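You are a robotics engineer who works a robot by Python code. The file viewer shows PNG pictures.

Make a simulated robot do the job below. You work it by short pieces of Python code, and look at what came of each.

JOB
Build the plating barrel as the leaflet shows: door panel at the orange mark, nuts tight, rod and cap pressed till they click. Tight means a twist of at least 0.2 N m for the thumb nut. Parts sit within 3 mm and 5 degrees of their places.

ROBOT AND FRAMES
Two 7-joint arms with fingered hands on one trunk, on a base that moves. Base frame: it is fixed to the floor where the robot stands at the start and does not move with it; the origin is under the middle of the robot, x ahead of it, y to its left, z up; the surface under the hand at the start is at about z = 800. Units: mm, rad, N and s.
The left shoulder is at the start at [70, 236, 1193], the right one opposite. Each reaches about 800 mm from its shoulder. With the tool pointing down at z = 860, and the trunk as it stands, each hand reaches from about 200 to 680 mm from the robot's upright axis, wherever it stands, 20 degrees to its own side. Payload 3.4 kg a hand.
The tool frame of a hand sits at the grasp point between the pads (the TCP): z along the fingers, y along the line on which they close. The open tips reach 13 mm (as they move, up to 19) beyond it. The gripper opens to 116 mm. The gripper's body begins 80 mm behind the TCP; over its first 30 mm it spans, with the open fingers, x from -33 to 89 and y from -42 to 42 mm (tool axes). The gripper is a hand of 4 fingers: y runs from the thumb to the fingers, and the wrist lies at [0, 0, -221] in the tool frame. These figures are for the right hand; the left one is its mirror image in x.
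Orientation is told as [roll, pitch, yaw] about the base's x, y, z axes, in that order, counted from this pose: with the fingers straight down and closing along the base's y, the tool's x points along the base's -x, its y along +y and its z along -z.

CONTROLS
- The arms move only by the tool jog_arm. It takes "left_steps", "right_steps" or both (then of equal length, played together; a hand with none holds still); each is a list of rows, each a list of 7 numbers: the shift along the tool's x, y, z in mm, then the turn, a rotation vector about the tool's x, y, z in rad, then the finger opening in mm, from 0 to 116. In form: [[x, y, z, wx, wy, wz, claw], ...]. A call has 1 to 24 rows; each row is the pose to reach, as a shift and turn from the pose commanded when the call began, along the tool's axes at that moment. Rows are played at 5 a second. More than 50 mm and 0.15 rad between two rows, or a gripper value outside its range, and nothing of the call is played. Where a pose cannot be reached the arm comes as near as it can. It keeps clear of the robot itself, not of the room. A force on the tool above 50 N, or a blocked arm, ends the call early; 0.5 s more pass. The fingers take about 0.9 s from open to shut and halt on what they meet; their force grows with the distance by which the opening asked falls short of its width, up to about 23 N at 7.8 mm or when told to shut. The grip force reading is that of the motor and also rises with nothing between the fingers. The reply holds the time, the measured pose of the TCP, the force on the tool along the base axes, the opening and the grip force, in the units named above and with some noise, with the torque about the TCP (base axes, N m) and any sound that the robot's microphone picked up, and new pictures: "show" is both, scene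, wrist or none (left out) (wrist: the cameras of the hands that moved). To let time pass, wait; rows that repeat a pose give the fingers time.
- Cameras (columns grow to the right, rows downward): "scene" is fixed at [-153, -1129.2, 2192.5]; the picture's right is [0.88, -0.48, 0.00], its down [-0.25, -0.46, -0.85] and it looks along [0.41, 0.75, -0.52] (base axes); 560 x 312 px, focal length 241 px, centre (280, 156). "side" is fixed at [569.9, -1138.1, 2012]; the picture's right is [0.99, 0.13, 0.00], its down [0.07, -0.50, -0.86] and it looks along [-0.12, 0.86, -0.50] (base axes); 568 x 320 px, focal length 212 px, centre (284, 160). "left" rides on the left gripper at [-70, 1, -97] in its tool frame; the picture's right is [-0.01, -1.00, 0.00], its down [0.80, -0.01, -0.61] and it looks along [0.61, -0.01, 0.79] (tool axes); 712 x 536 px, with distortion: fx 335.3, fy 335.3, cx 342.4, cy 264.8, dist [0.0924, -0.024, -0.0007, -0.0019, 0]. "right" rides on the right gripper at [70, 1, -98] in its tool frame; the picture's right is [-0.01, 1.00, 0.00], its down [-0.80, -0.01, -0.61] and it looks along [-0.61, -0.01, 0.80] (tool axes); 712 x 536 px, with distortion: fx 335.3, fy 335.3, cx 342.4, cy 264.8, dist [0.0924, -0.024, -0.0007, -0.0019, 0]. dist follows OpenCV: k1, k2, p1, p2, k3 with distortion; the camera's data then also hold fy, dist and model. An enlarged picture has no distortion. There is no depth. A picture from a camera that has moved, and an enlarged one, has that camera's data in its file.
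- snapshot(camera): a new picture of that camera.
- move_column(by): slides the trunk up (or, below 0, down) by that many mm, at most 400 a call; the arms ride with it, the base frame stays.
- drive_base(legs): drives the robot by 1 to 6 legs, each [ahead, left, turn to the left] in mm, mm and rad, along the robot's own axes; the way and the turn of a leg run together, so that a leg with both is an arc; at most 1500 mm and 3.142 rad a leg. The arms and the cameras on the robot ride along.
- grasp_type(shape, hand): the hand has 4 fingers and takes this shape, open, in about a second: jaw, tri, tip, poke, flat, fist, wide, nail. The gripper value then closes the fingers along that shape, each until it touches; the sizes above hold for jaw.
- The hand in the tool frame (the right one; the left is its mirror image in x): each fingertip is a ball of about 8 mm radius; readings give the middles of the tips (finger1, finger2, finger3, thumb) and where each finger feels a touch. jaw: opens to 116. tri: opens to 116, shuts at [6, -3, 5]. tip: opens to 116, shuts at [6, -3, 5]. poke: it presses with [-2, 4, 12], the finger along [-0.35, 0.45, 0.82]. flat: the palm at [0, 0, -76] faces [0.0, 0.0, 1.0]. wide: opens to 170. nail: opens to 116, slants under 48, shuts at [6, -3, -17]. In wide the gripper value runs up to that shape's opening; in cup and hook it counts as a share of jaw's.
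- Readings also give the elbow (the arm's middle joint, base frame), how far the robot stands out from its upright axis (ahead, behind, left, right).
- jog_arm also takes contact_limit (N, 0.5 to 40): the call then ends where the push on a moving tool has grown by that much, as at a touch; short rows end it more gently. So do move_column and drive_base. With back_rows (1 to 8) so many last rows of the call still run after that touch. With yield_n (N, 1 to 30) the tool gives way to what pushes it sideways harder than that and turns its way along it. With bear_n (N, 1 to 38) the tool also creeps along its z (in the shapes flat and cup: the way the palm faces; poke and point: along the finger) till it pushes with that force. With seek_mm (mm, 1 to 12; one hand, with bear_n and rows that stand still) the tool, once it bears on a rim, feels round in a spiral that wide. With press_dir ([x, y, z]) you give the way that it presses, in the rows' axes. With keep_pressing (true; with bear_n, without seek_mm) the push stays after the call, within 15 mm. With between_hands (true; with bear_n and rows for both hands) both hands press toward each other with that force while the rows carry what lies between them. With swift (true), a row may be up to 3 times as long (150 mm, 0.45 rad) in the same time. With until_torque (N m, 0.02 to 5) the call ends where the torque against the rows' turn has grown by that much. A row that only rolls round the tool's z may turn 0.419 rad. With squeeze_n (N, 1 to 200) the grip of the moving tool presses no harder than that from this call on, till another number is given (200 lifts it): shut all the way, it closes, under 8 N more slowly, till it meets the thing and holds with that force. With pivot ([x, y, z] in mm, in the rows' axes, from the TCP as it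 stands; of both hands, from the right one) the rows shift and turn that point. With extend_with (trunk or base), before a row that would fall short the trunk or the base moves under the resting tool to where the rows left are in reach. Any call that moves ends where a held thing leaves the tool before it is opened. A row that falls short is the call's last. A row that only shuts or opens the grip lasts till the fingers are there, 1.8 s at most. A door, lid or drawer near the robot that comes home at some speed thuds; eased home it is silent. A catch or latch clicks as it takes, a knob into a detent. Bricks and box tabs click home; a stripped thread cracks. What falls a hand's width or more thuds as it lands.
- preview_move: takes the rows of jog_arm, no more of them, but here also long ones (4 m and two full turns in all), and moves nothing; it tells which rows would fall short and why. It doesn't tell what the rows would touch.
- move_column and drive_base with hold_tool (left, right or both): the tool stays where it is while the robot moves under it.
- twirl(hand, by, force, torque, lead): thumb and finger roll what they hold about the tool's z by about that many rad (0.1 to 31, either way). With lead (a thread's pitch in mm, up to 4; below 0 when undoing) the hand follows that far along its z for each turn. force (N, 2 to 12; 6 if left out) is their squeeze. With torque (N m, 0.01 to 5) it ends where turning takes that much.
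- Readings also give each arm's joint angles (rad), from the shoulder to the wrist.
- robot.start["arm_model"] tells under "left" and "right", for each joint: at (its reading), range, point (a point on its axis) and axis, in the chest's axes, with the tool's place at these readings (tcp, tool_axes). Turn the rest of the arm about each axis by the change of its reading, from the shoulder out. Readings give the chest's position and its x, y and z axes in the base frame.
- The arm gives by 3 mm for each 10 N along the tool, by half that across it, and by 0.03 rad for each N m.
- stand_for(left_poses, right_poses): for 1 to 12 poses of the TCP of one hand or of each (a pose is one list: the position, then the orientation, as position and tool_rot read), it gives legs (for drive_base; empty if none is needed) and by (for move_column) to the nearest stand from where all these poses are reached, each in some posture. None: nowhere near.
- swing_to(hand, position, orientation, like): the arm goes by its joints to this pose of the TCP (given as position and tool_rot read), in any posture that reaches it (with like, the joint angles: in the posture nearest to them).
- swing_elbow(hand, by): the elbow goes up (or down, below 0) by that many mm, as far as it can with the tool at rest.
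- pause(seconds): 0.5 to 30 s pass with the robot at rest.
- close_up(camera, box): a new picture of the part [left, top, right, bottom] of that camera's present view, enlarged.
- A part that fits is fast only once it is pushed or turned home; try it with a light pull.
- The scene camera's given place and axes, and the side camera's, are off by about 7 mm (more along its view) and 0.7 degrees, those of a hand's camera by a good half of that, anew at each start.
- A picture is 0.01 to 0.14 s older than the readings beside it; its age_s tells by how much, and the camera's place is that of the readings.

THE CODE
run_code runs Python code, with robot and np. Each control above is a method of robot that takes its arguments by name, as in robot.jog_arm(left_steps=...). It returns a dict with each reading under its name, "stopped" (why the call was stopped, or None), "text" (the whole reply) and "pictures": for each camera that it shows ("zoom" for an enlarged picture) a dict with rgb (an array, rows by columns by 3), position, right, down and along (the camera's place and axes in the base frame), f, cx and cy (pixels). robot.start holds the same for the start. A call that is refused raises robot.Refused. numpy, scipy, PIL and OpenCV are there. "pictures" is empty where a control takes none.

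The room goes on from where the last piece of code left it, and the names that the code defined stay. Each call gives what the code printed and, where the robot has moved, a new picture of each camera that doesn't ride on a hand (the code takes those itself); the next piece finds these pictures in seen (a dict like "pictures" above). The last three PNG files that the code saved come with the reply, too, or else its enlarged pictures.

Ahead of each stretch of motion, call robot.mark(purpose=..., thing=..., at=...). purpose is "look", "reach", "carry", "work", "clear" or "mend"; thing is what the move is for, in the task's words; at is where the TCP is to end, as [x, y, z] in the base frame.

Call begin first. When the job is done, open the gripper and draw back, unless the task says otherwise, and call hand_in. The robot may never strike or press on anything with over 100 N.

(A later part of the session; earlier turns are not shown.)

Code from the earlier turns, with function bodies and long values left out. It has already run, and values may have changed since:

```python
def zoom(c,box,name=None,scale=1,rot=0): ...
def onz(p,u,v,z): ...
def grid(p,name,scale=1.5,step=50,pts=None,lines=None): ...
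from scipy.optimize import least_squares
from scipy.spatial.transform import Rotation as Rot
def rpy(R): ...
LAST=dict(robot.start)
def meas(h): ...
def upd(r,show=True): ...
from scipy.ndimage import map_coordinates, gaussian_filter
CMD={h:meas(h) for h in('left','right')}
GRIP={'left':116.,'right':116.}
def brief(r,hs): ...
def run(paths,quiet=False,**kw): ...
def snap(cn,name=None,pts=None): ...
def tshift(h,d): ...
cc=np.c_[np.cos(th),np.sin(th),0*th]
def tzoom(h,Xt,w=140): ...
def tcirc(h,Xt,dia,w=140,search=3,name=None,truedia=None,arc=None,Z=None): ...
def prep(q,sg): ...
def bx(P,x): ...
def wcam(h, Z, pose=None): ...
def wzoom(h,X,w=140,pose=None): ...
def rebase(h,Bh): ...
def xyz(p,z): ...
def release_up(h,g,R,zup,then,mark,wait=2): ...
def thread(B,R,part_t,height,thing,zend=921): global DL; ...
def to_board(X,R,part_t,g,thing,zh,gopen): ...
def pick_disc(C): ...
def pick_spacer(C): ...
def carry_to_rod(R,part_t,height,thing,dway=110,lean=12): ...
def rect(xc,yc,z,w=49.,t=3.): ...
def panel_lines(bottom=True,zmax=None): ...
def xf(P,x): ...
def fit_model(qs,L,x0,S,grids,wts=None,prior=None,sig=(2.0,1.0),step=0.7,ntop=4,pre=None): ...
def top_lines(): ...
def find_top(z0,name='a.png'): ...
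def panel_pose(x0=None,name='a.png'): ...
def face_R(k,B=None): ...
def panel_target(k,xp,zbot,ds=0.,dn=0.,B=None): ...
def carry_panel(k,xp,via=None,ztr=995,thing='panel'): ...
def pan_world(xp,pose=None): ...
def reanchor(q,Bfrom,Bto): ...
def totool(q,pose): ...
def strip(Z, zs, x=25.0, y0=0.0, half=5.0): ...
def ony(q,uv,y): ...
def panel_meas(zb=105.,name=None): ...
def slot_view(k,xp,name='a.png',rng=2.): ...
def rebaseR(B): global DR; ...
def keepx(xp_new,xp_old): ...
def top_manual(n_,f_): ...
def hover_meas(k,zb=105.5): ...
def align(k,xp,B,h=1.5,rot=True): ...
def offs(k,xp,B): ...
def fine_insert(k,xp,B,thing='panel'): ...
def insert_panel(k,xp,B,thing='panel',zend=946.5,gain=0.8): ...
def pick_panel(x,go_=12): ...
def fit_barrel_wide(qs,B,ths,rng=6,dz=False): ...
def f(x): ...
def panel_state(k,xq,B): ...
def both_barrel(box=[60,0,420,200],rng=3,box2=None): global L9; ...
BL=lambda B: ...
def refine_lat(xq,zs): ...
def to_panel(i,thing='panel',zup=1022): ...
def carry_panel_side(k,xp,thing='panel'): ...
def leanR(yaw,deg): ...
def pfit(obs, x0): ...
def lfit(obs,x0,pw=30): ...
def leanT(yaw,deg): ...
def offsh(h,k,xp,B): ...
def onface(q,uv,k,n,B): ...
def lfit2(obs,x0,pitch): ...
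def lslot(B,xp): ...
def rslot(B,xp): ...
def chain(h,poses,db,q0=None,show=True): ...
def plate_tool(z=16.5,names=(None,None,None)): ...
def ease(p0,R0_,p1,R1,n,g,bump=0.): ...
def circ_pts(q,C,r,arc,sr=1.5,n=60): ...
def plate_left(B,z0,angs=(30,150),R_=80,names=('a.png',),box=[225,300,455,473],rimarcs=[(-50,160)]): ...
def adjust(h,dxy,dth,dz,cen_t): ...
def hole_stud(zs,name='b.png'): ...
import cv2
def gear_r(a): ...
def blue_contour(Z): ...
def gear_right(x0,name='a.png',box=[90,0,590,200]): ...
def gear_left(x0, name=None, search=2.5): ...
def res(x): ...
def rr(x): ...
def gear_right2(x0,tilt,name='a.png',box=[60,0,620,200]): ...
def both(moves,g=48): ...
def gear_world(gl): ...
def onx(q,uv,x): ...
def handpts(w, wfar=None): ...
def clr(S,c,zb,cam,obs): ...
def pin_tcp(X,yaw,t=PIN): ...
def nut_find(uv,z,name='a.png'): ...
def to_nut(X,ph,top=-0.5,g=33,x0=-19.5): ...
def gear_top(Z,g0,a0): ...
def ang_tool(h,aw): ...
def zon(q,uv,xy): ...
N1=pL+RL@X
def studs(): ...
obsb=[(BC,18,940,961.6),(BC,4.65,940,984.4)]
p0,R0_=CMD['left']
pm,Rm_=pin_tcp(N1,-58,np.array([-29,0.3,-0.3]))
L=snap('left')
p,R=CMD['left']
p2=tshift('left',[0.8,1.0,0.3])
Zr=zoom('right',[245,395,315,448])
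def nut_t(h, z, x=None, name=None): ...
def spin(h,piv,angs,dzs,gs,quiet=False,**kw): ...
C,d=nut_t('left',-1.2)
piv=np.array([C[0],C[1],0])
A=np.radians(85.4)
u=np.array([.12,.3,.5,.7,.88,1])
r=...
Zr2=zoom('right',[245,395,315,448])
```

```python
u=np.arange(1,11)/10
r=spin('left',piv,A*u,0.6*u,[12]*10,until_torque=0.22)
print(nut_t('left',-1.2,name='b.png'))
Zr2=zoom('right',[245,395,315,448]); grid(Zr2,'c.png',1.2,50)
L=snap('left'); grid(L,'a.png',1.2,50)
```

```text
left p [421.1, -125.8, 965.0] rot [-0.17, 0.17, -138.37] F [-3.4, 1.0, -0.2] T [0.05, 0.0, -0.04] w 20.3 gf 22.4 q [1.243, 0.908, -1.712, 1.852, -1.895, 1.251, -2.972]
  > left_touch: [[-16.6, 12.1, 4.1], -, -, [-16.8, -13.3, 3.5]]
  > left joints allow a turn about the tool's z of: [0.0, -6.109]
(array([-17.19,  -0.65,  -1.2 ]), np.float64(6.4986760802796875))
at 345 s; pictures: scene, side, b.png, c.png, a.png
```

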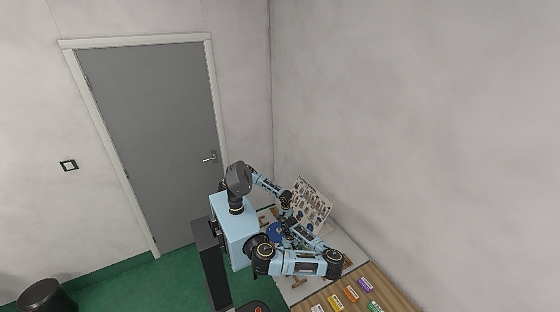

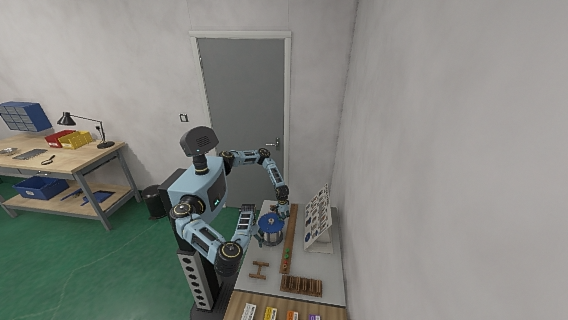

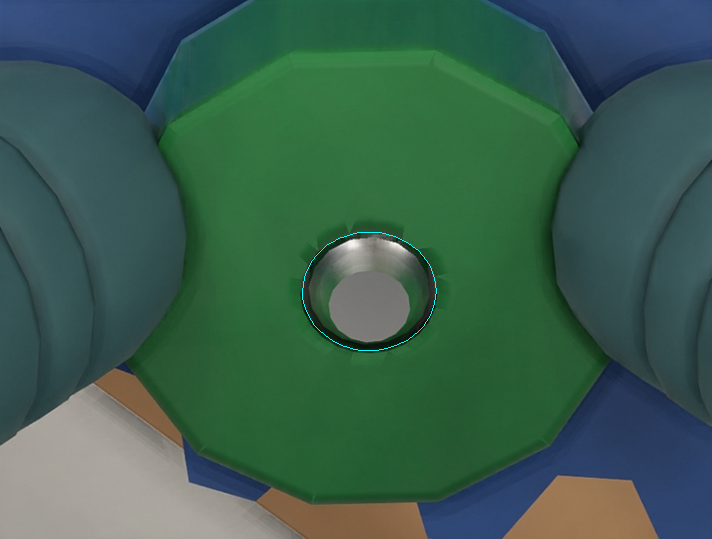

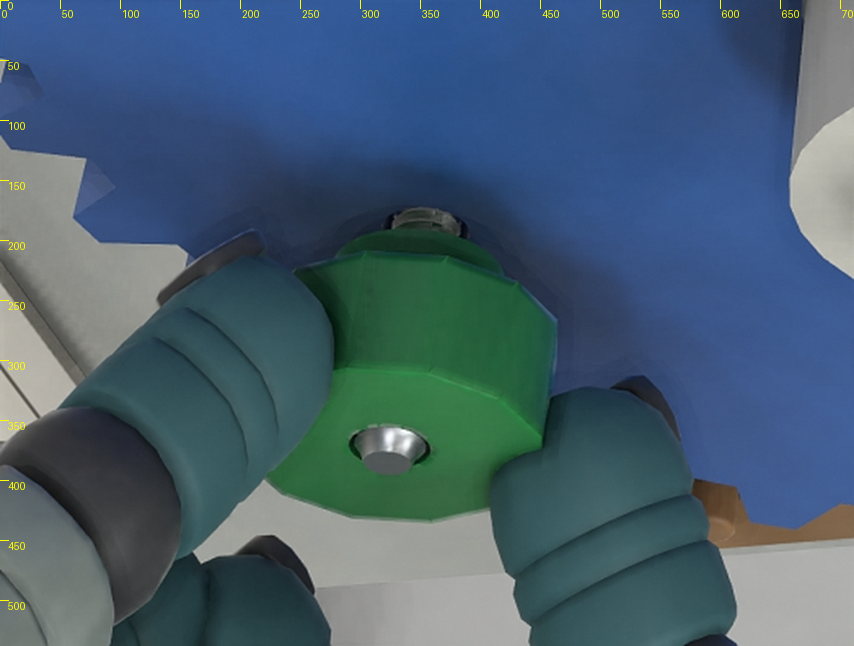

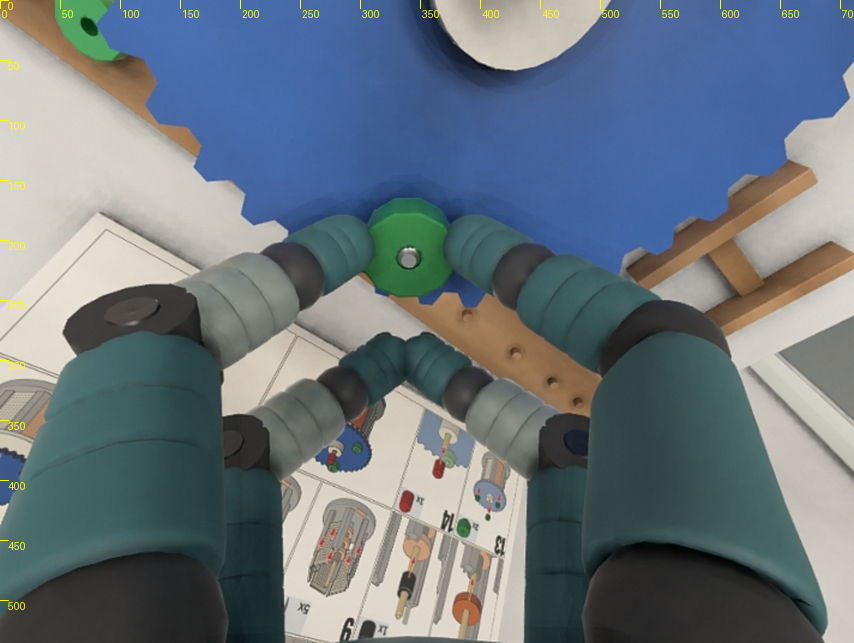

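```python
def tip_t(h,x,name=None,ztip=965.2,search=2.5):
    p,R=meas(h); z=p[2]-ztip; Z=tzoom(h,np.array([x,0,z]),70)
    C,C2,dd,e=tcirc(h,np.array([x,0,z]),4.0,search=search,Z=Z,name=name); return C,dd,e
C,dd,e=tip_t('left',-17.2,'a.png'); print(C,dd,e); p,R=meas('left'); N1=p+R@C; print(N1)
def hp(w,far,wo=None):
    if not far: return handpts(w,wo)
    S=handpts(w if wo is None else wo,w); S[:,0]+=38; return S
for yaw in range(150,-105,-10):
    print(yaw,*[np.round(clr(hp(w,1,wo),N1[:2],zb,yaw,obsb),1) for w,wo,zb in((31,31,960),(31,31,957),(21,0,957.5))])
t=np.array([18.5,0,0.]); chain('left',[pin_tcp(N1,y,t) for y in (-80,-40,0,40,80,130)],np.zeros(3));
```

```text
[-15.84  -0.68  -0.2 ] 3.98 0.0
[ 408.81 -135.82  965.15]
150 [-0.1 -4.1] [-1.4 -6.4] [11.   1.3]
140 [6.5 2.5] [5.2 0.4] [15.5  6.9]
130 [12.3  8.4] [11.1  6.7] [14.4  8.5]
120 [10.8  4.3] [9.5 2.2] [13.1  4.6]
110 [10.7  3.9] [9.4 1.8] [13.   4.3]
100 [12.   7.5] [10.7  5.6] [14.1  7.6]
90 [14.5 13.7] [13.4 12.4] [16.3 13.6]
80 [17.9 21.1] [17.  20.3] [19.6 20.9]
70 [22.  28.8] [21.4 28.3] [23.2 28.4]
60 [26.4 36.3] [26.  36.1] [27.1 35.7]
50 [30.8 43.3] [30.7 43.3] [31.  42.5]
40 [35.1 48.4] [35.1 48.4] [34.7 48.1]
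30 [39.1 52.4] [39.1 52.4] [38.  51.3]
20 [39.8 53.1] [39.8 53.1] [38.5 51.9]
10 [35.8 49.1] [35.8 49.1] [35.3 48.7]
0 [31.6 44.4] [31.5 44.4] [31.7 43.6]
-10 [27.1 37.6] [26.8 37.4] [27.8 37. ]
-20 [22.7 30.2] [22.2 29.7] [23.9 29.7]
-30 [18.5 22.5] [17.7 21.6] [20.3 22.2]
-40 [15.  14.9] [13.9 13.7] [16.8 14.8]
-50 [12.3  8.4] [11.1  6.7] [14.4  8.5]
-60 [10.8  4.3] [9.5 2.2] [13.1  4.6]
-70 [10.7  3.9] [9.4 1.8] [13.   4.3]
-80 [12.   7.5] [10.7  5.6] [14.1  7.6]
-90 [7.7 3.7] [6.5 1.8] [16.3  8.2]
-100 [ 1.  -3.1] [-0.4 -5.6] [11.7  1.9]
left [ 412. -154.  965.] yaw 280 err 0.0 0.000 margin 0.63 j4 [ 1.19  0.86 -1.66  1.88 -1.93  1.3  -1.88] elbow [ 250.   93. 1280.]
left [ 423. -148.  965.] yaw 320 err 0.0 0.000 margin 0.67 j4 [ 1.17  0.85 -1.62  1.84 -1.93  1.31 -1.23] elbow [ 250.   93. 1277.]
left [ 427. -136.  965.] yaw 0 err 0.0 0.000 margin 0.68 j4 [ 1.15  0.88 -1.59  1.83 -1.93  1.32 -0.57] elbow [ 244.   97. 1276.]
left [ 423. -124.  965.] yaw 40 err 0.0 0.000 margin 0.66 j4 [ 1.13  0.92 -1.57  1.85 -1.93  1.32  0.11] elbow [ 235.  106. 1277.]
left [ 412. -118.  965.] yaw 80 err 0.0 0.000 margin 0.61 j4 [ 1.11  0.96 -1.56  1.9  -1.95  1.32  0.81] elbow [ 226.  113. 1276.]
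left [ 397. -122.  965.] yaw 130 err 0.0 0.000 margin 0.55 j4 [ 1.07  0.98 -1.53  1.96 -1.98  1.33  1.72] elbow [ 219.  117. 1273.]
at 345 s; pictures: a.png
```

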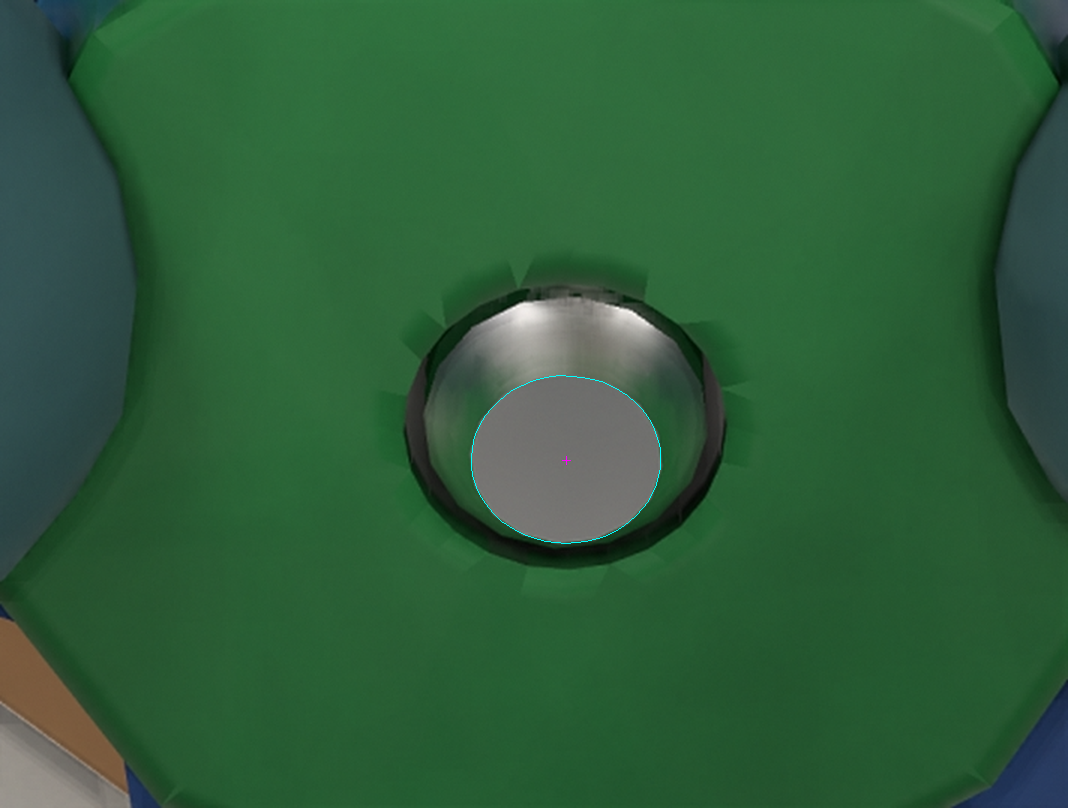

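```python
def tip_t(h,x,name=None,ztip=965.2,search=2.5):
    p,R=CMD[h]; z=p[2]-ztip; Z=tzoom(h,np.array([x,0,z]),70)
    C,C2,dd,e=tcirc(h,np.array([x,0,z]),4.0,search=search,Z=Z,name=name); return C,dd,e
C,dd,e=tip_t('left',-16.5); p,R=CMD['left']; N1=p+R@C; print(C,N1,p)
def prof(n,ramp=2):
    v=np.minimum(1,np.minimum(np.arange(1,n+1),np.arange(n,0,-1))/(ramp+1)); return np.cumsum(v)/v.sum()
def yaw_of(h): return np.degrees(rpy(CMD[h][1])[2])
y0=yaw_of('left'); ys=y0+(132-y0)*prof(22); path=[(p,R,32)]; mins=[]
for y in ys:
    s=np.clip((y+112)/(72),0,1); s=s*s*(3-2*s); x=C[0]+(18-C[0])*s; up=2.5*np.sin(np.pi*np.clip((y-y0)/(132-y0),0,1))**0.5
    pp,RR=pin_tcp(xyz(N1,p[2]+up),y,np.array([x,C[1]*(1-s),0])); path.append((pp,RR,32))
    S=handpts(32); S[:,0]+=19+x; mins.append(clr(S,N1[:2],pp[2]-4.5,y,obsb+[(N1[:2],13,949,964)]))
print(np.round(np.min(mins,0),1))
assert np.min(mins)>2
robot.mark(purpose='work',thing='thumb nut 1',at=path[-1][0].round().tolist())
r=run({'left':path},swift=True)
print(tip_t('left',18,'a.png'))
L=snap('left'); grid(L,'b.png',1.5,50)
Zr3=zoom('right',[245,395,315,448]); grid(Zr3,'c.png',1.2,50)
```

```text
[-16.43  -0.67  -1.25] [ 409.84 -134.35  965.2 ] [ 422.49 -123.85  963.95]
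[9.6 4.2 3. ]
left p [398.5, -121.3, 963.0] rot [-0.46, 0.23, 131.72] F [-0.9, 0.9, -0.1] T [-0.01, -0.04, 0.03] w 32.7 gf 0.1 q [0.871, 0.96, -1.316, 1.953, -2.065, 1.41, 1.71]
  > left joints allow a turn about the tool's z of: [4.712, -1.396]
(array([16.4 , -0.29, -1.25]), np.float64(3.96), np.float64(0.0))
at 351 s; pictures: scene, side, a.png, b.png, c.png
```

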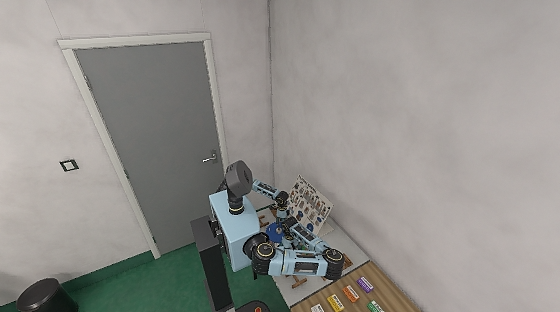

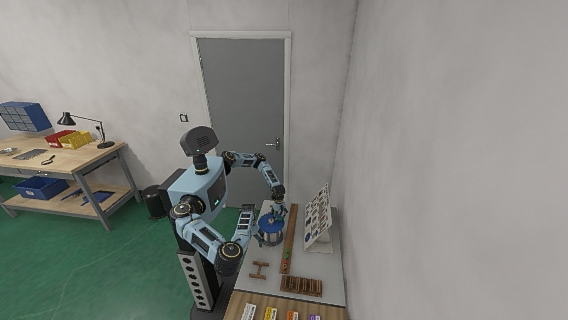

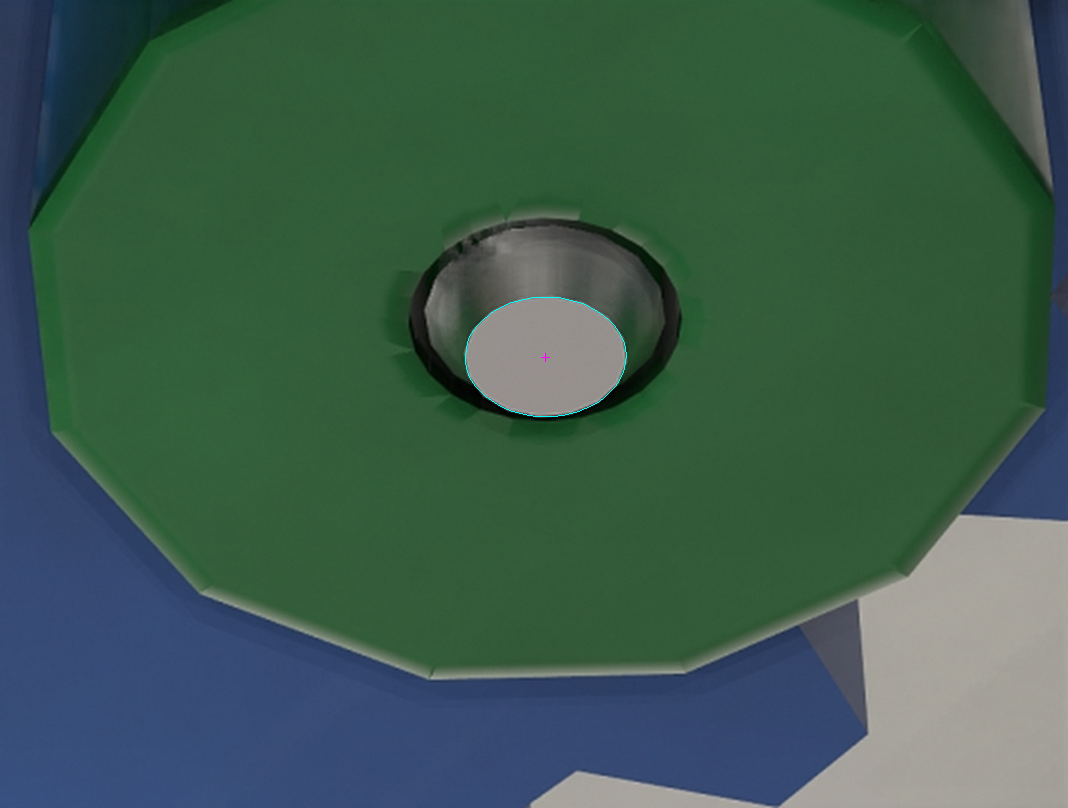

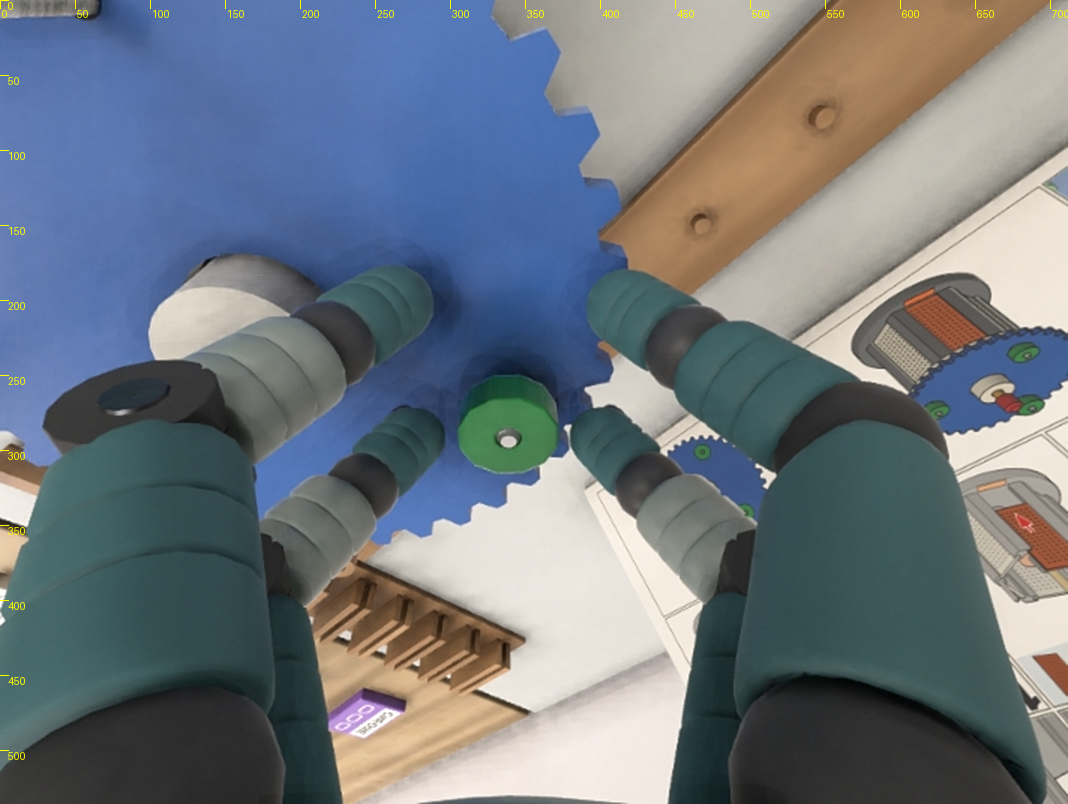

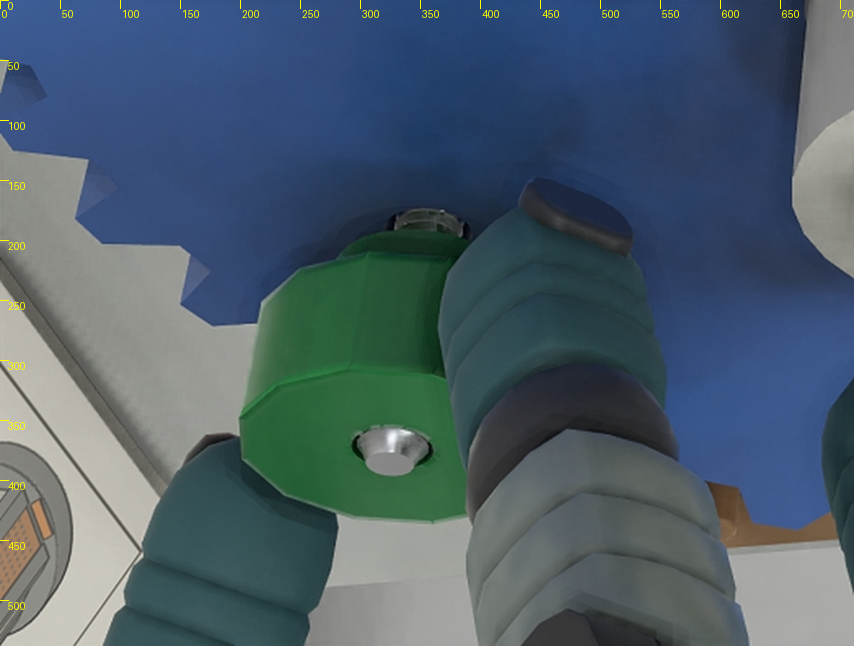

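```python
def rtip(xy,name=None):
    Z=wzoom('right',xyz(xy,965.2),45); C,C2,dd,e=tcirc('right',xyz(xy,965.2),4.0,search=3.5,Z=Z,name=name); return C[:2],dd
def rtip0(u,v):
    q=wcam('right',Zr3); return onz(q,u/1.2,v/1.2,965.2)[:2]
RT=rtip(rtip0(391,463))[0]; print('right cam tip',RT)
p,R=CMD['left']; p2=tshift('left',[-1.4,0,0])
r=run({'left':[(p2,R,29),(p2,R,12)]},squeeze_n=23)
print(r['left_fingertips'])
C,dd,e=tip_t('left',17.8,'a.png'); print(C,dd,e); print(rtip(RT))
```

```text
right cam tip [ 411.27 -131.14]
left p [398.7, -121.8, 962.8] rot [-0.46, 0.23, 131.61] F [2.2, -1.3, 0.5] T [-0.02, -0.03, -0.02] w 15.8 gf 12.9 q [0.871, 0.962, -1.316, 1.955, -2.065, 1.408, 1.71]
  > left_touch: [-, [18.6, 13.0, 3.7], [17.3, -13.2, 4.0], -]
  > left joints allow a turn about the tool's z of: [4.712, -1.396]
[[-19.1, 3.8, 0.5], [19.4, 18.0, 4.0], [19.1, -18.3, 5.0], [-17.5, -7.8, 0.7]]
[15.93 -0.55 -1.25] 3.96 0.0
(array([ 411.1, -130.7]), np.float64(4.03))
at 353 s; pictures: scene, side, a.png
```

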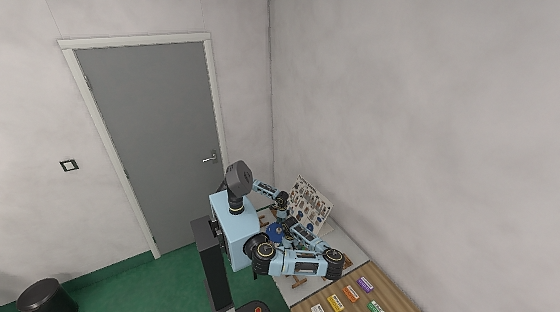

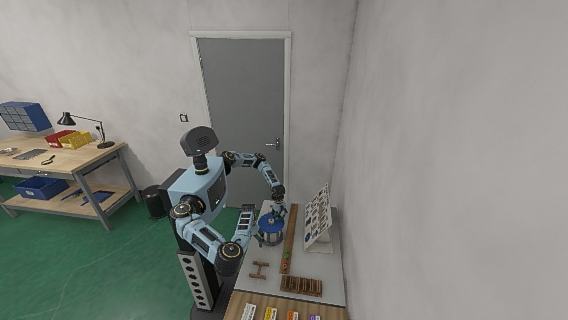

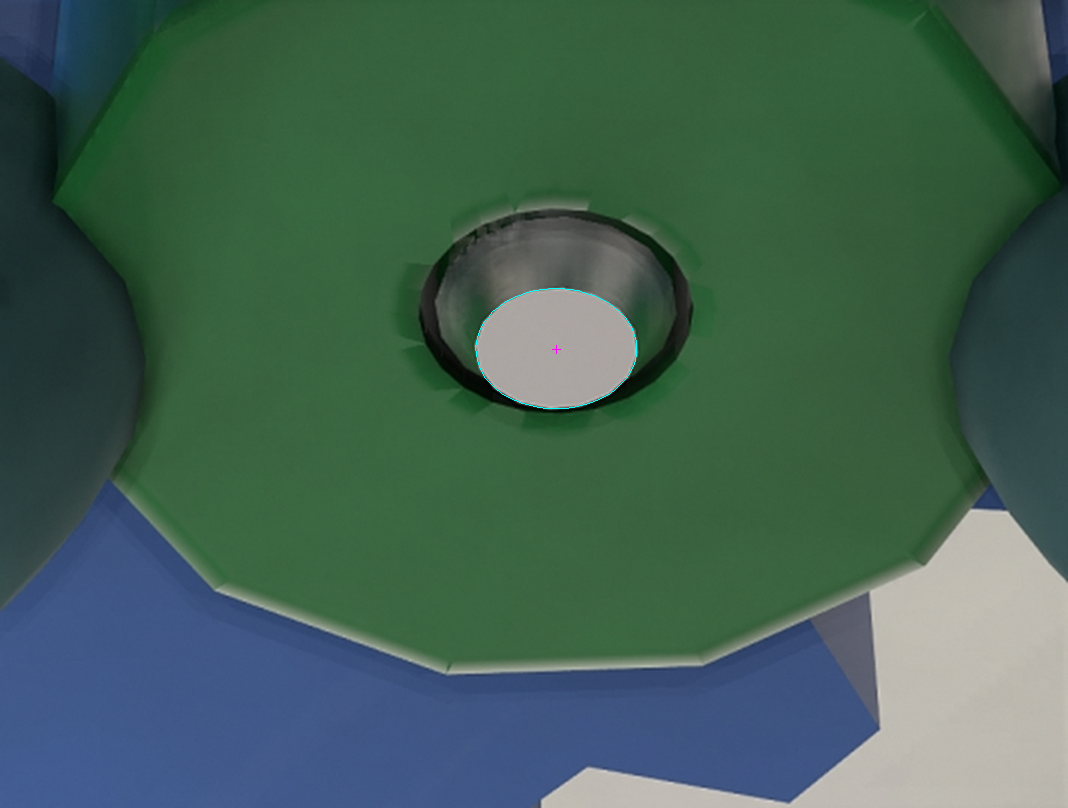

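```python
def spin(h,piv,angs,dzs,gs,quiet=False,sh=(0,0),**kw):
    n=len(angs); k=np.minimum(1,np.arange(1,n+1)/2)
    rows=[[float(sh[0]*kk),float(sh[1]*kk),float(dz),0,0,float(a),float(g)] for a,dz,g,kk in zip(angs,dzs,gs,k)]
    p,R=CMD[h]; piv=np.array(piv,float)
    r=robot.jog_arm(**{h+'_steps':rows},pivot=piv.tolist(),**kw); upd(r,False); GRIP[h]=gs[-1]
    if r['stopped'] or 'bear_n' in kw: CMD[h]=meas(h)
    else:
        R2=R@Rot.from_rotvec([0,0,angs[-1]]).as_matrix(); CMD[h]=(p+R@(piv+[sh[0],sh[1],dzs[-1]])-R2@piv,R2)
    if not quiet: brief(r,[h])
    return r
A=np.radians(210); u=prof(20,2); print(np.diff(A*u).max())
robot.mark(purpose='work',thing='thumb nut 1',at=pin_tcp(N1,-78,np.array([16.3,0,0]))[0].round().tolist())
r=spin('left',[16.3,-0.5,0],A*u,0.7*u,[12]*20,sh=(1.0,0),until_torque=0.2,swift=True)
print(r['left_fingertips'])
C,dd,e=tip_t('left',16.5,'a.png'); print(C,dd,e); print(rtip(RT)); print(CMD['left'][0])
Zr4=zoom('right',[245,395,315,448]); grid(Zr4,'c.png',1.2,50)
```

```text
0.20362174606600547
left p [413.0, -150.1, 963.4] rot [0.11, 0.06, -78.44] F [-0.6, -0.9, -1.5] T [-0.01, -0.02, 0.01] w 15.7 gf 11.6 q [1.187, 0.859, -1.662, 1.876, -1.941, 1.292, -1.857]
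  > left_touch: [-, [18.5, 11.0, 3.9], [17.8, -12.9, 4.5], -]
  > left joints allow a turn about the tool's z of: [1.222, -5.411]
[[-19.1, 3.8, 0.5], [19.0, 17.3, 3.8], [19.1, -18.3, 5.0], [-17.5, -7.8, 0.7]]
[15.81 -0.59 -1.95] 3.94 0.0
(array([ 415.18, -131.03]), np.float64(4.63))
[ 412.68 -148.29  963.25]
at 358 s; pictures: scene, side, a.png, c.png
```

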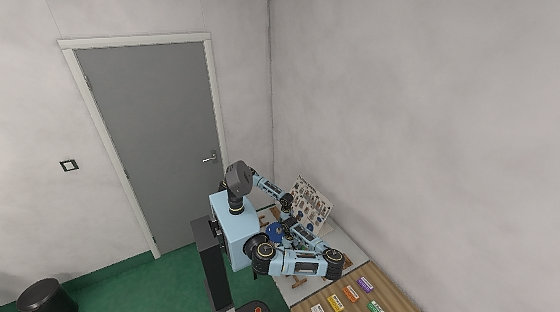

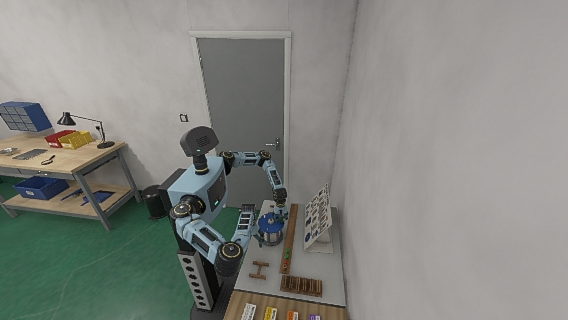

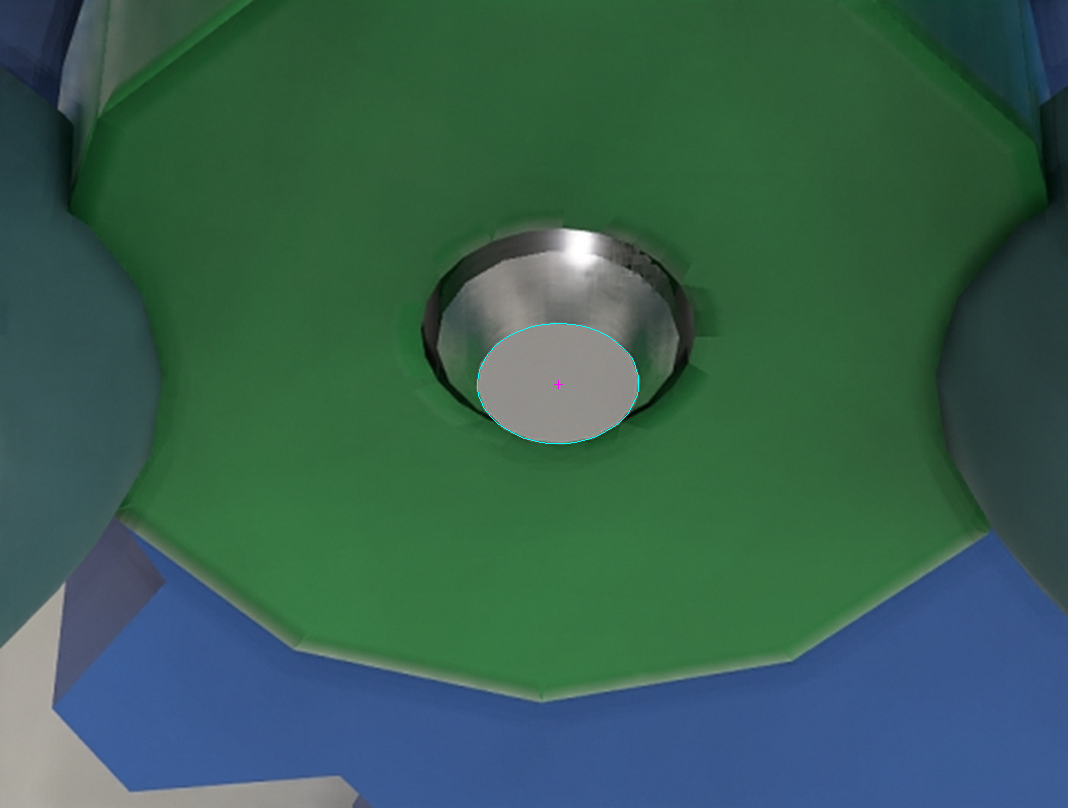

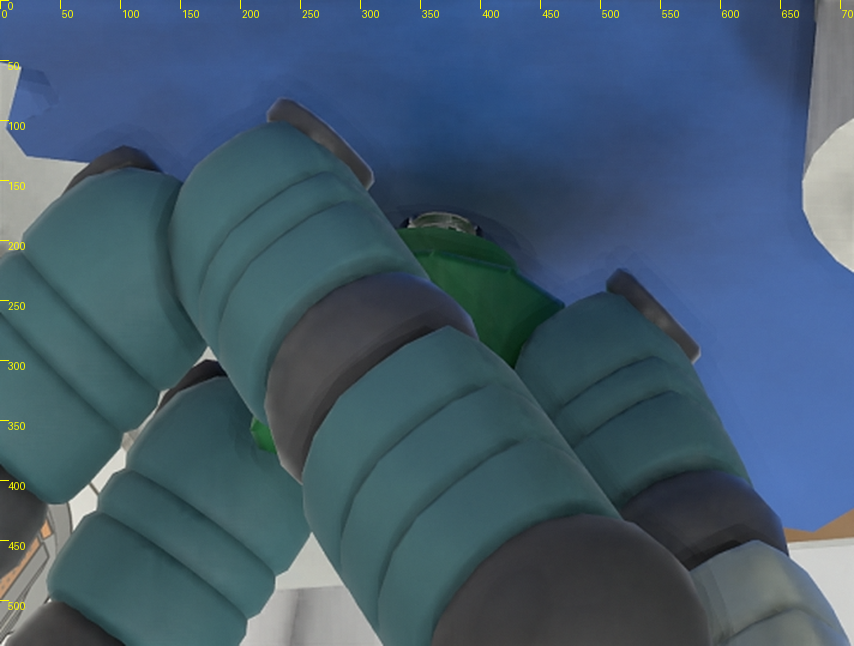

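```python
def wind(h,N,ztcp,y1,tx,ty=-0.3,g=32,n=15,open_first=True):
    # open and wind back round the stud at N to yaw y1 (continuous angle Y[h])
    p,R=CMD[h]; t0=R.T@(xyz(N,p[2])-p); y0=Y[h]; path=[(p,R,g)] if open_first else []
    for s in prof(n,1):
        up=2.0*np.sin(np.pi*min(s,1))**0.5 if s<0.999 else 0
        path.append((*pin_tcp(xyz(N,p[2]+(ztcp-p[2])*s+up),y0+(y1-y0)*s,t0*(1-s)+np.array([tx,ty,0])*s),g))
    r=run({h:path},quiet=True,swift=True); Y[h]=y1; assert not r['stopped'],r['stopped']; return r
def shut(h,g=10):
    p,R=CMD[h]; r=run({h:[(p,R,g)]},quiet=True,squeeze_n=23); print('  grip',r[h+'_grasp_force'],'w',r[h+'_gripper_width'],'F',r[h+'_ft_force'],'touch',r.get(h+'_touch')); return r
Y={'left':-78.}; ZN=963.2
p,R=CMD['left']; N1=p+R@C
robot.mark(purpose='work',thing='thumb nut 1',at=pin_tcp(xyz(N1,ZN+.7),132,np.array([19.3,0,0]))[0].round().tolist())
r=wind('left',N1,ZN+0.7,132,19.3)
C,dd,e=tip_t('left',18,'a.png'); print(C,dd,e,r['left_position'],CMD['left'][0]); print(rtip(RT))
Zr4=zoom('right',[245,395,315,448]); grid(Zr4,'c.png',1.2,50)
```

```text
[17.4  -1.13 -1.3 ] 3.91 0.0 [395.5, -121.5, 964.6] [ 395.68 -118.8   963.9 ]
(array([ 407.33, -133.32]), np.float64(3.16))
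at 362 s; pictures: scene, side, a.png, c.png
```

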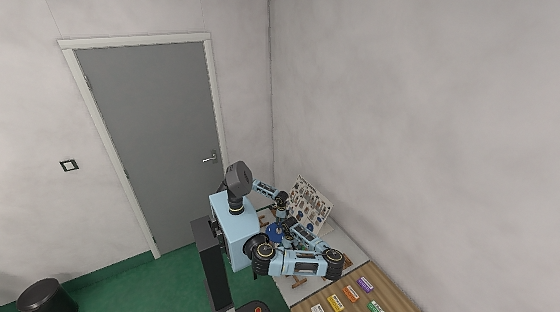

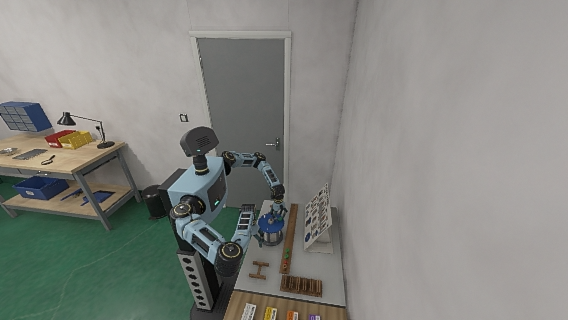

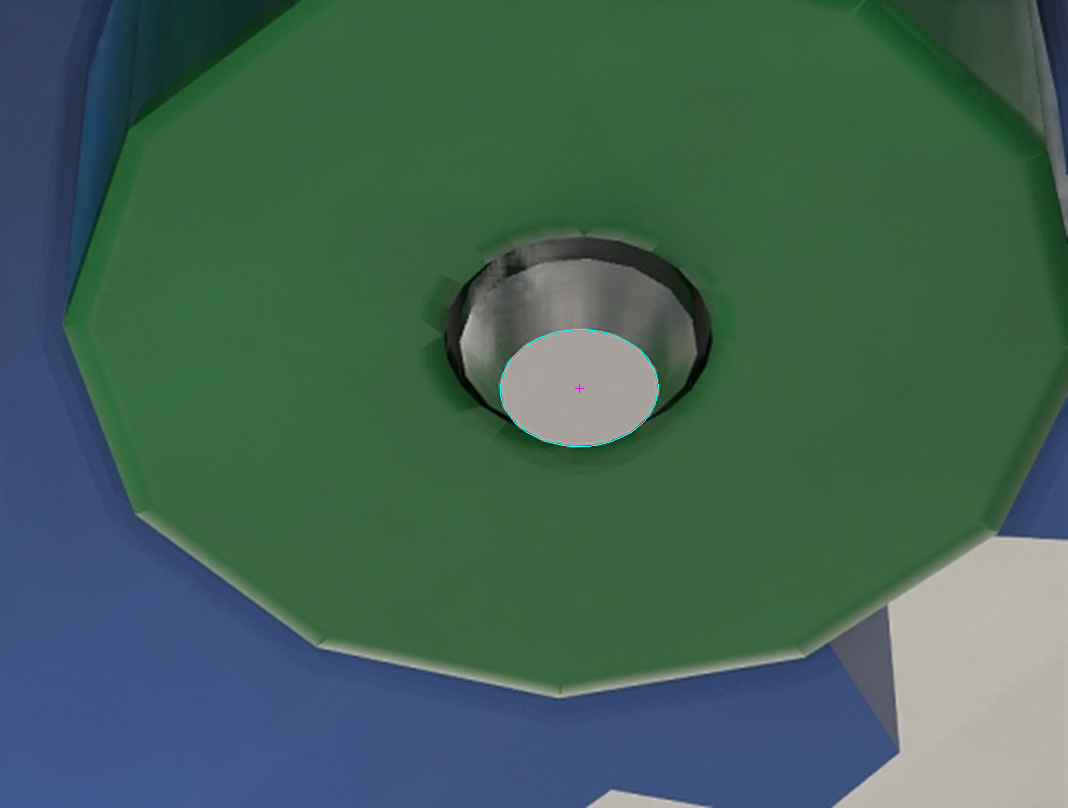

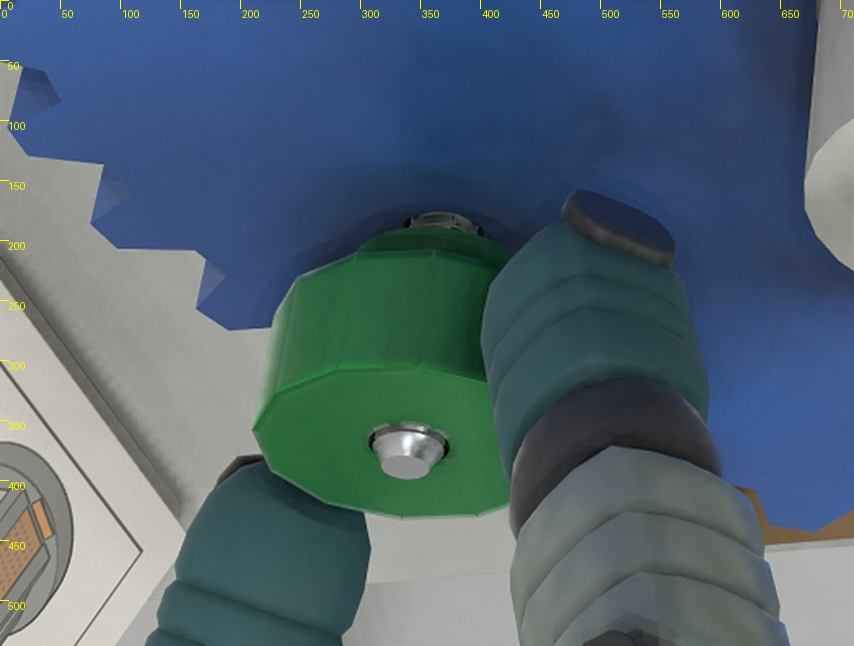

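```python
def tip_t(h,x,name=None,ztip=965.2,search=2.5,D0=3.94):
    z=0.5*(LAST[h+'_position'][2]+CMD[h][0][2])-ztip; Z=tzoom(h,np.array([x,0,z]),70)
    C,C2,dd,e=tcirc(h,np.array([x,0,z]),4.0,search=search,Z=Z,name=name,truedia=D0)
    assert abs(dd-D0)<0.15 and e<0.05,(C,dd,e)
    return 0.5*(C+C2),dd
def cycle(h,tx,ystart,ang=210,n=20,g=10,tq=0.2,back=True,D0=3.94,swift=True):
    global ZN,NN
    shut(h,g); C,dd=tip_t(h,tx,D0=D0); u=prof(n,2); A=np.radians(ang)
    kw={'swift':True} if swift else {}
    r=spin(h,[C[0],C[1],0],A*u,ang/360*u,[g]*n,quiet=True,until_torque=tq,**kw)
    print('  piv',C,dd,'F',r[h+'_ft_force'],'T',r[h+'_wrist_torque'],'z',r[h+'_position'][2],'yaw %.1f'%np.degrees(r[h+'_tool_rot'][2]),r['stopped'],r.get('heard'))
    if r['stopped']: return r
    Y[h]-=ang; ZN-=ang/360
    C,dd=tip_t(h,C[0],D0=D0); p,R=CMD[h]; NN=p+R@C; print('  end',C,dd,NN[:2],'ZN %.2f'%ZN)
    if back:
        r=wind(h,NN,ZN+0.7,ystart,tx+BIAS[0],BIAS[1]); C,dd=tip_t(h,tx,D0=D0); print('  start',C,dd,r[h+'_ft_force'])
    return r
BIAS=[1.0,0.2]
robot.mark(purpose='work',thing='thumb nut 1',at=CMD['left'][0].round().tolist())
for i in range(2):
    r=cycle('left',18.3,132)
    grid(zoom('right',[245,395,315,448]),'ab'[i]+'.png',1.2,50)
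    if r['stopped']: break
```

```text
grip 9.8 w 14.8 F [-0.5, 0.0, 5.0] touch [None, [17.3, 11.2, 5.9], [19.0, -12.8, 5.9], None]
  piv [17.59 -1.07  0.45] 3.89 F [0.6, -3.1, 4.0] T [0.07, 0.03, 0.07] z 965.1 yaw -78.2 None None
  end [16.   -0.87 -0.33] 3.89 [ 408.78 -132.68] ZN 962.62
  start [17.49  0.59 -2.36] 3.96 [0.3, 0.2, 0.4]
  grip 21.3 w 17.2 F [-1.4, 0.6, -0.2] touch [None, [18.4, 12.6, 3.8], [20.4, -12.0, 4.2], None]
  piv [18.11 -0.04 -2.55] 3.96 F [-0.5, -1.9, -2.0] T [-0.02, 0.02, 0.06] z 963.0 yaw -78.4 None None
  end [17.54 -0.45 -2.92] 3.99 [ 407.87 -132.29] ZN 962.03
  start [17.9  -0.08 -3.04] 3.94 [0.2, 0.2, 0.2]
at 394 s; pictures: scene, side, a.png, b.png
```

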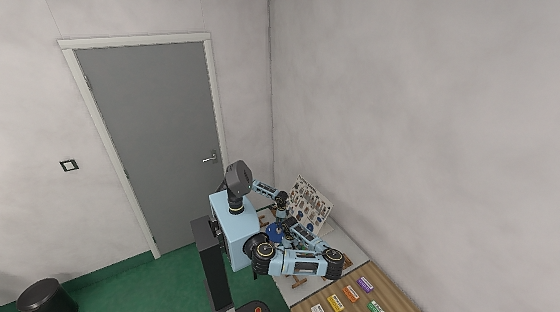

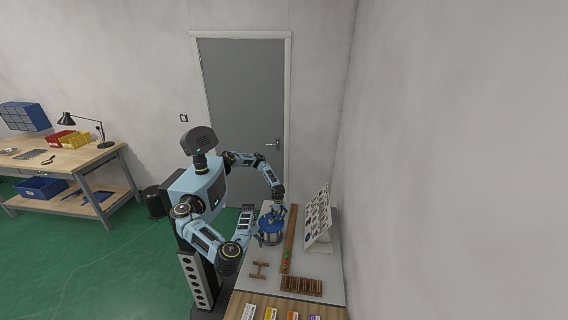

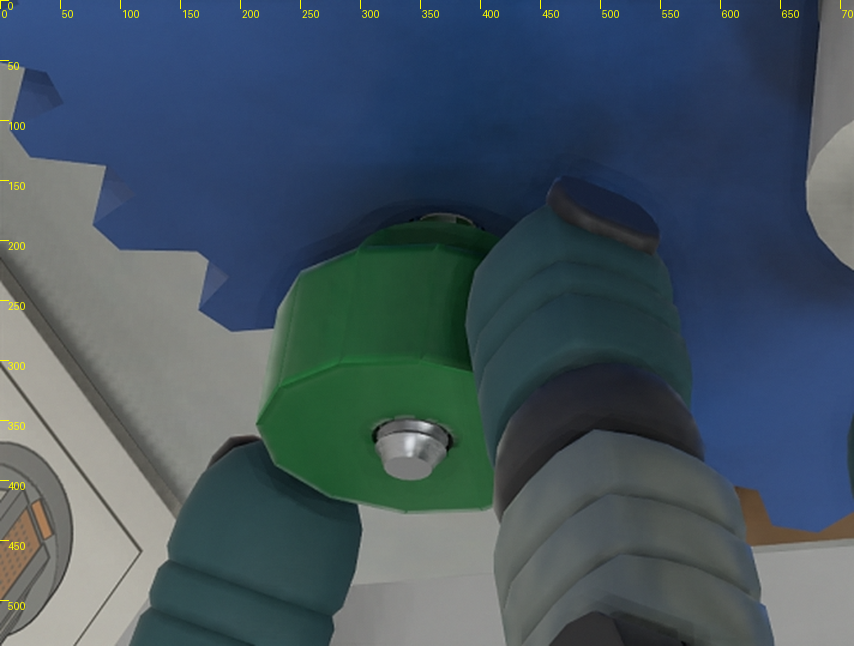

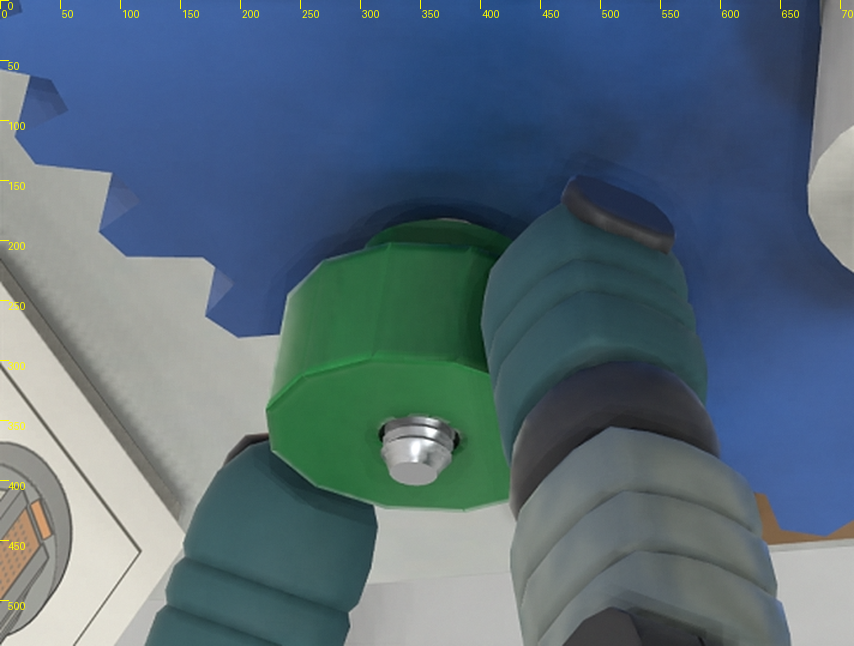

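```python
Zq=wcam('right',zoom('right',[245,395,315,448]))
tp=onz(Zq,412/1.2,474/1.2,965.2); print(tp)
def circ(xy,r,z): return xyz(xy,z)+r*cc
grid(Zq,'a.png',2,0,lines=[circ(tp,2,965.2),circ(tp,3.3,961.8),circ(tp,12.8,961.8),circ(tp,12.8,951.8),circ(tp,7.3,946.8),circ(tp,3.65,945.6)])
```

```text
[ 409.86 -129.21  965.2 ]
at 394 s; pictures: a.png
```

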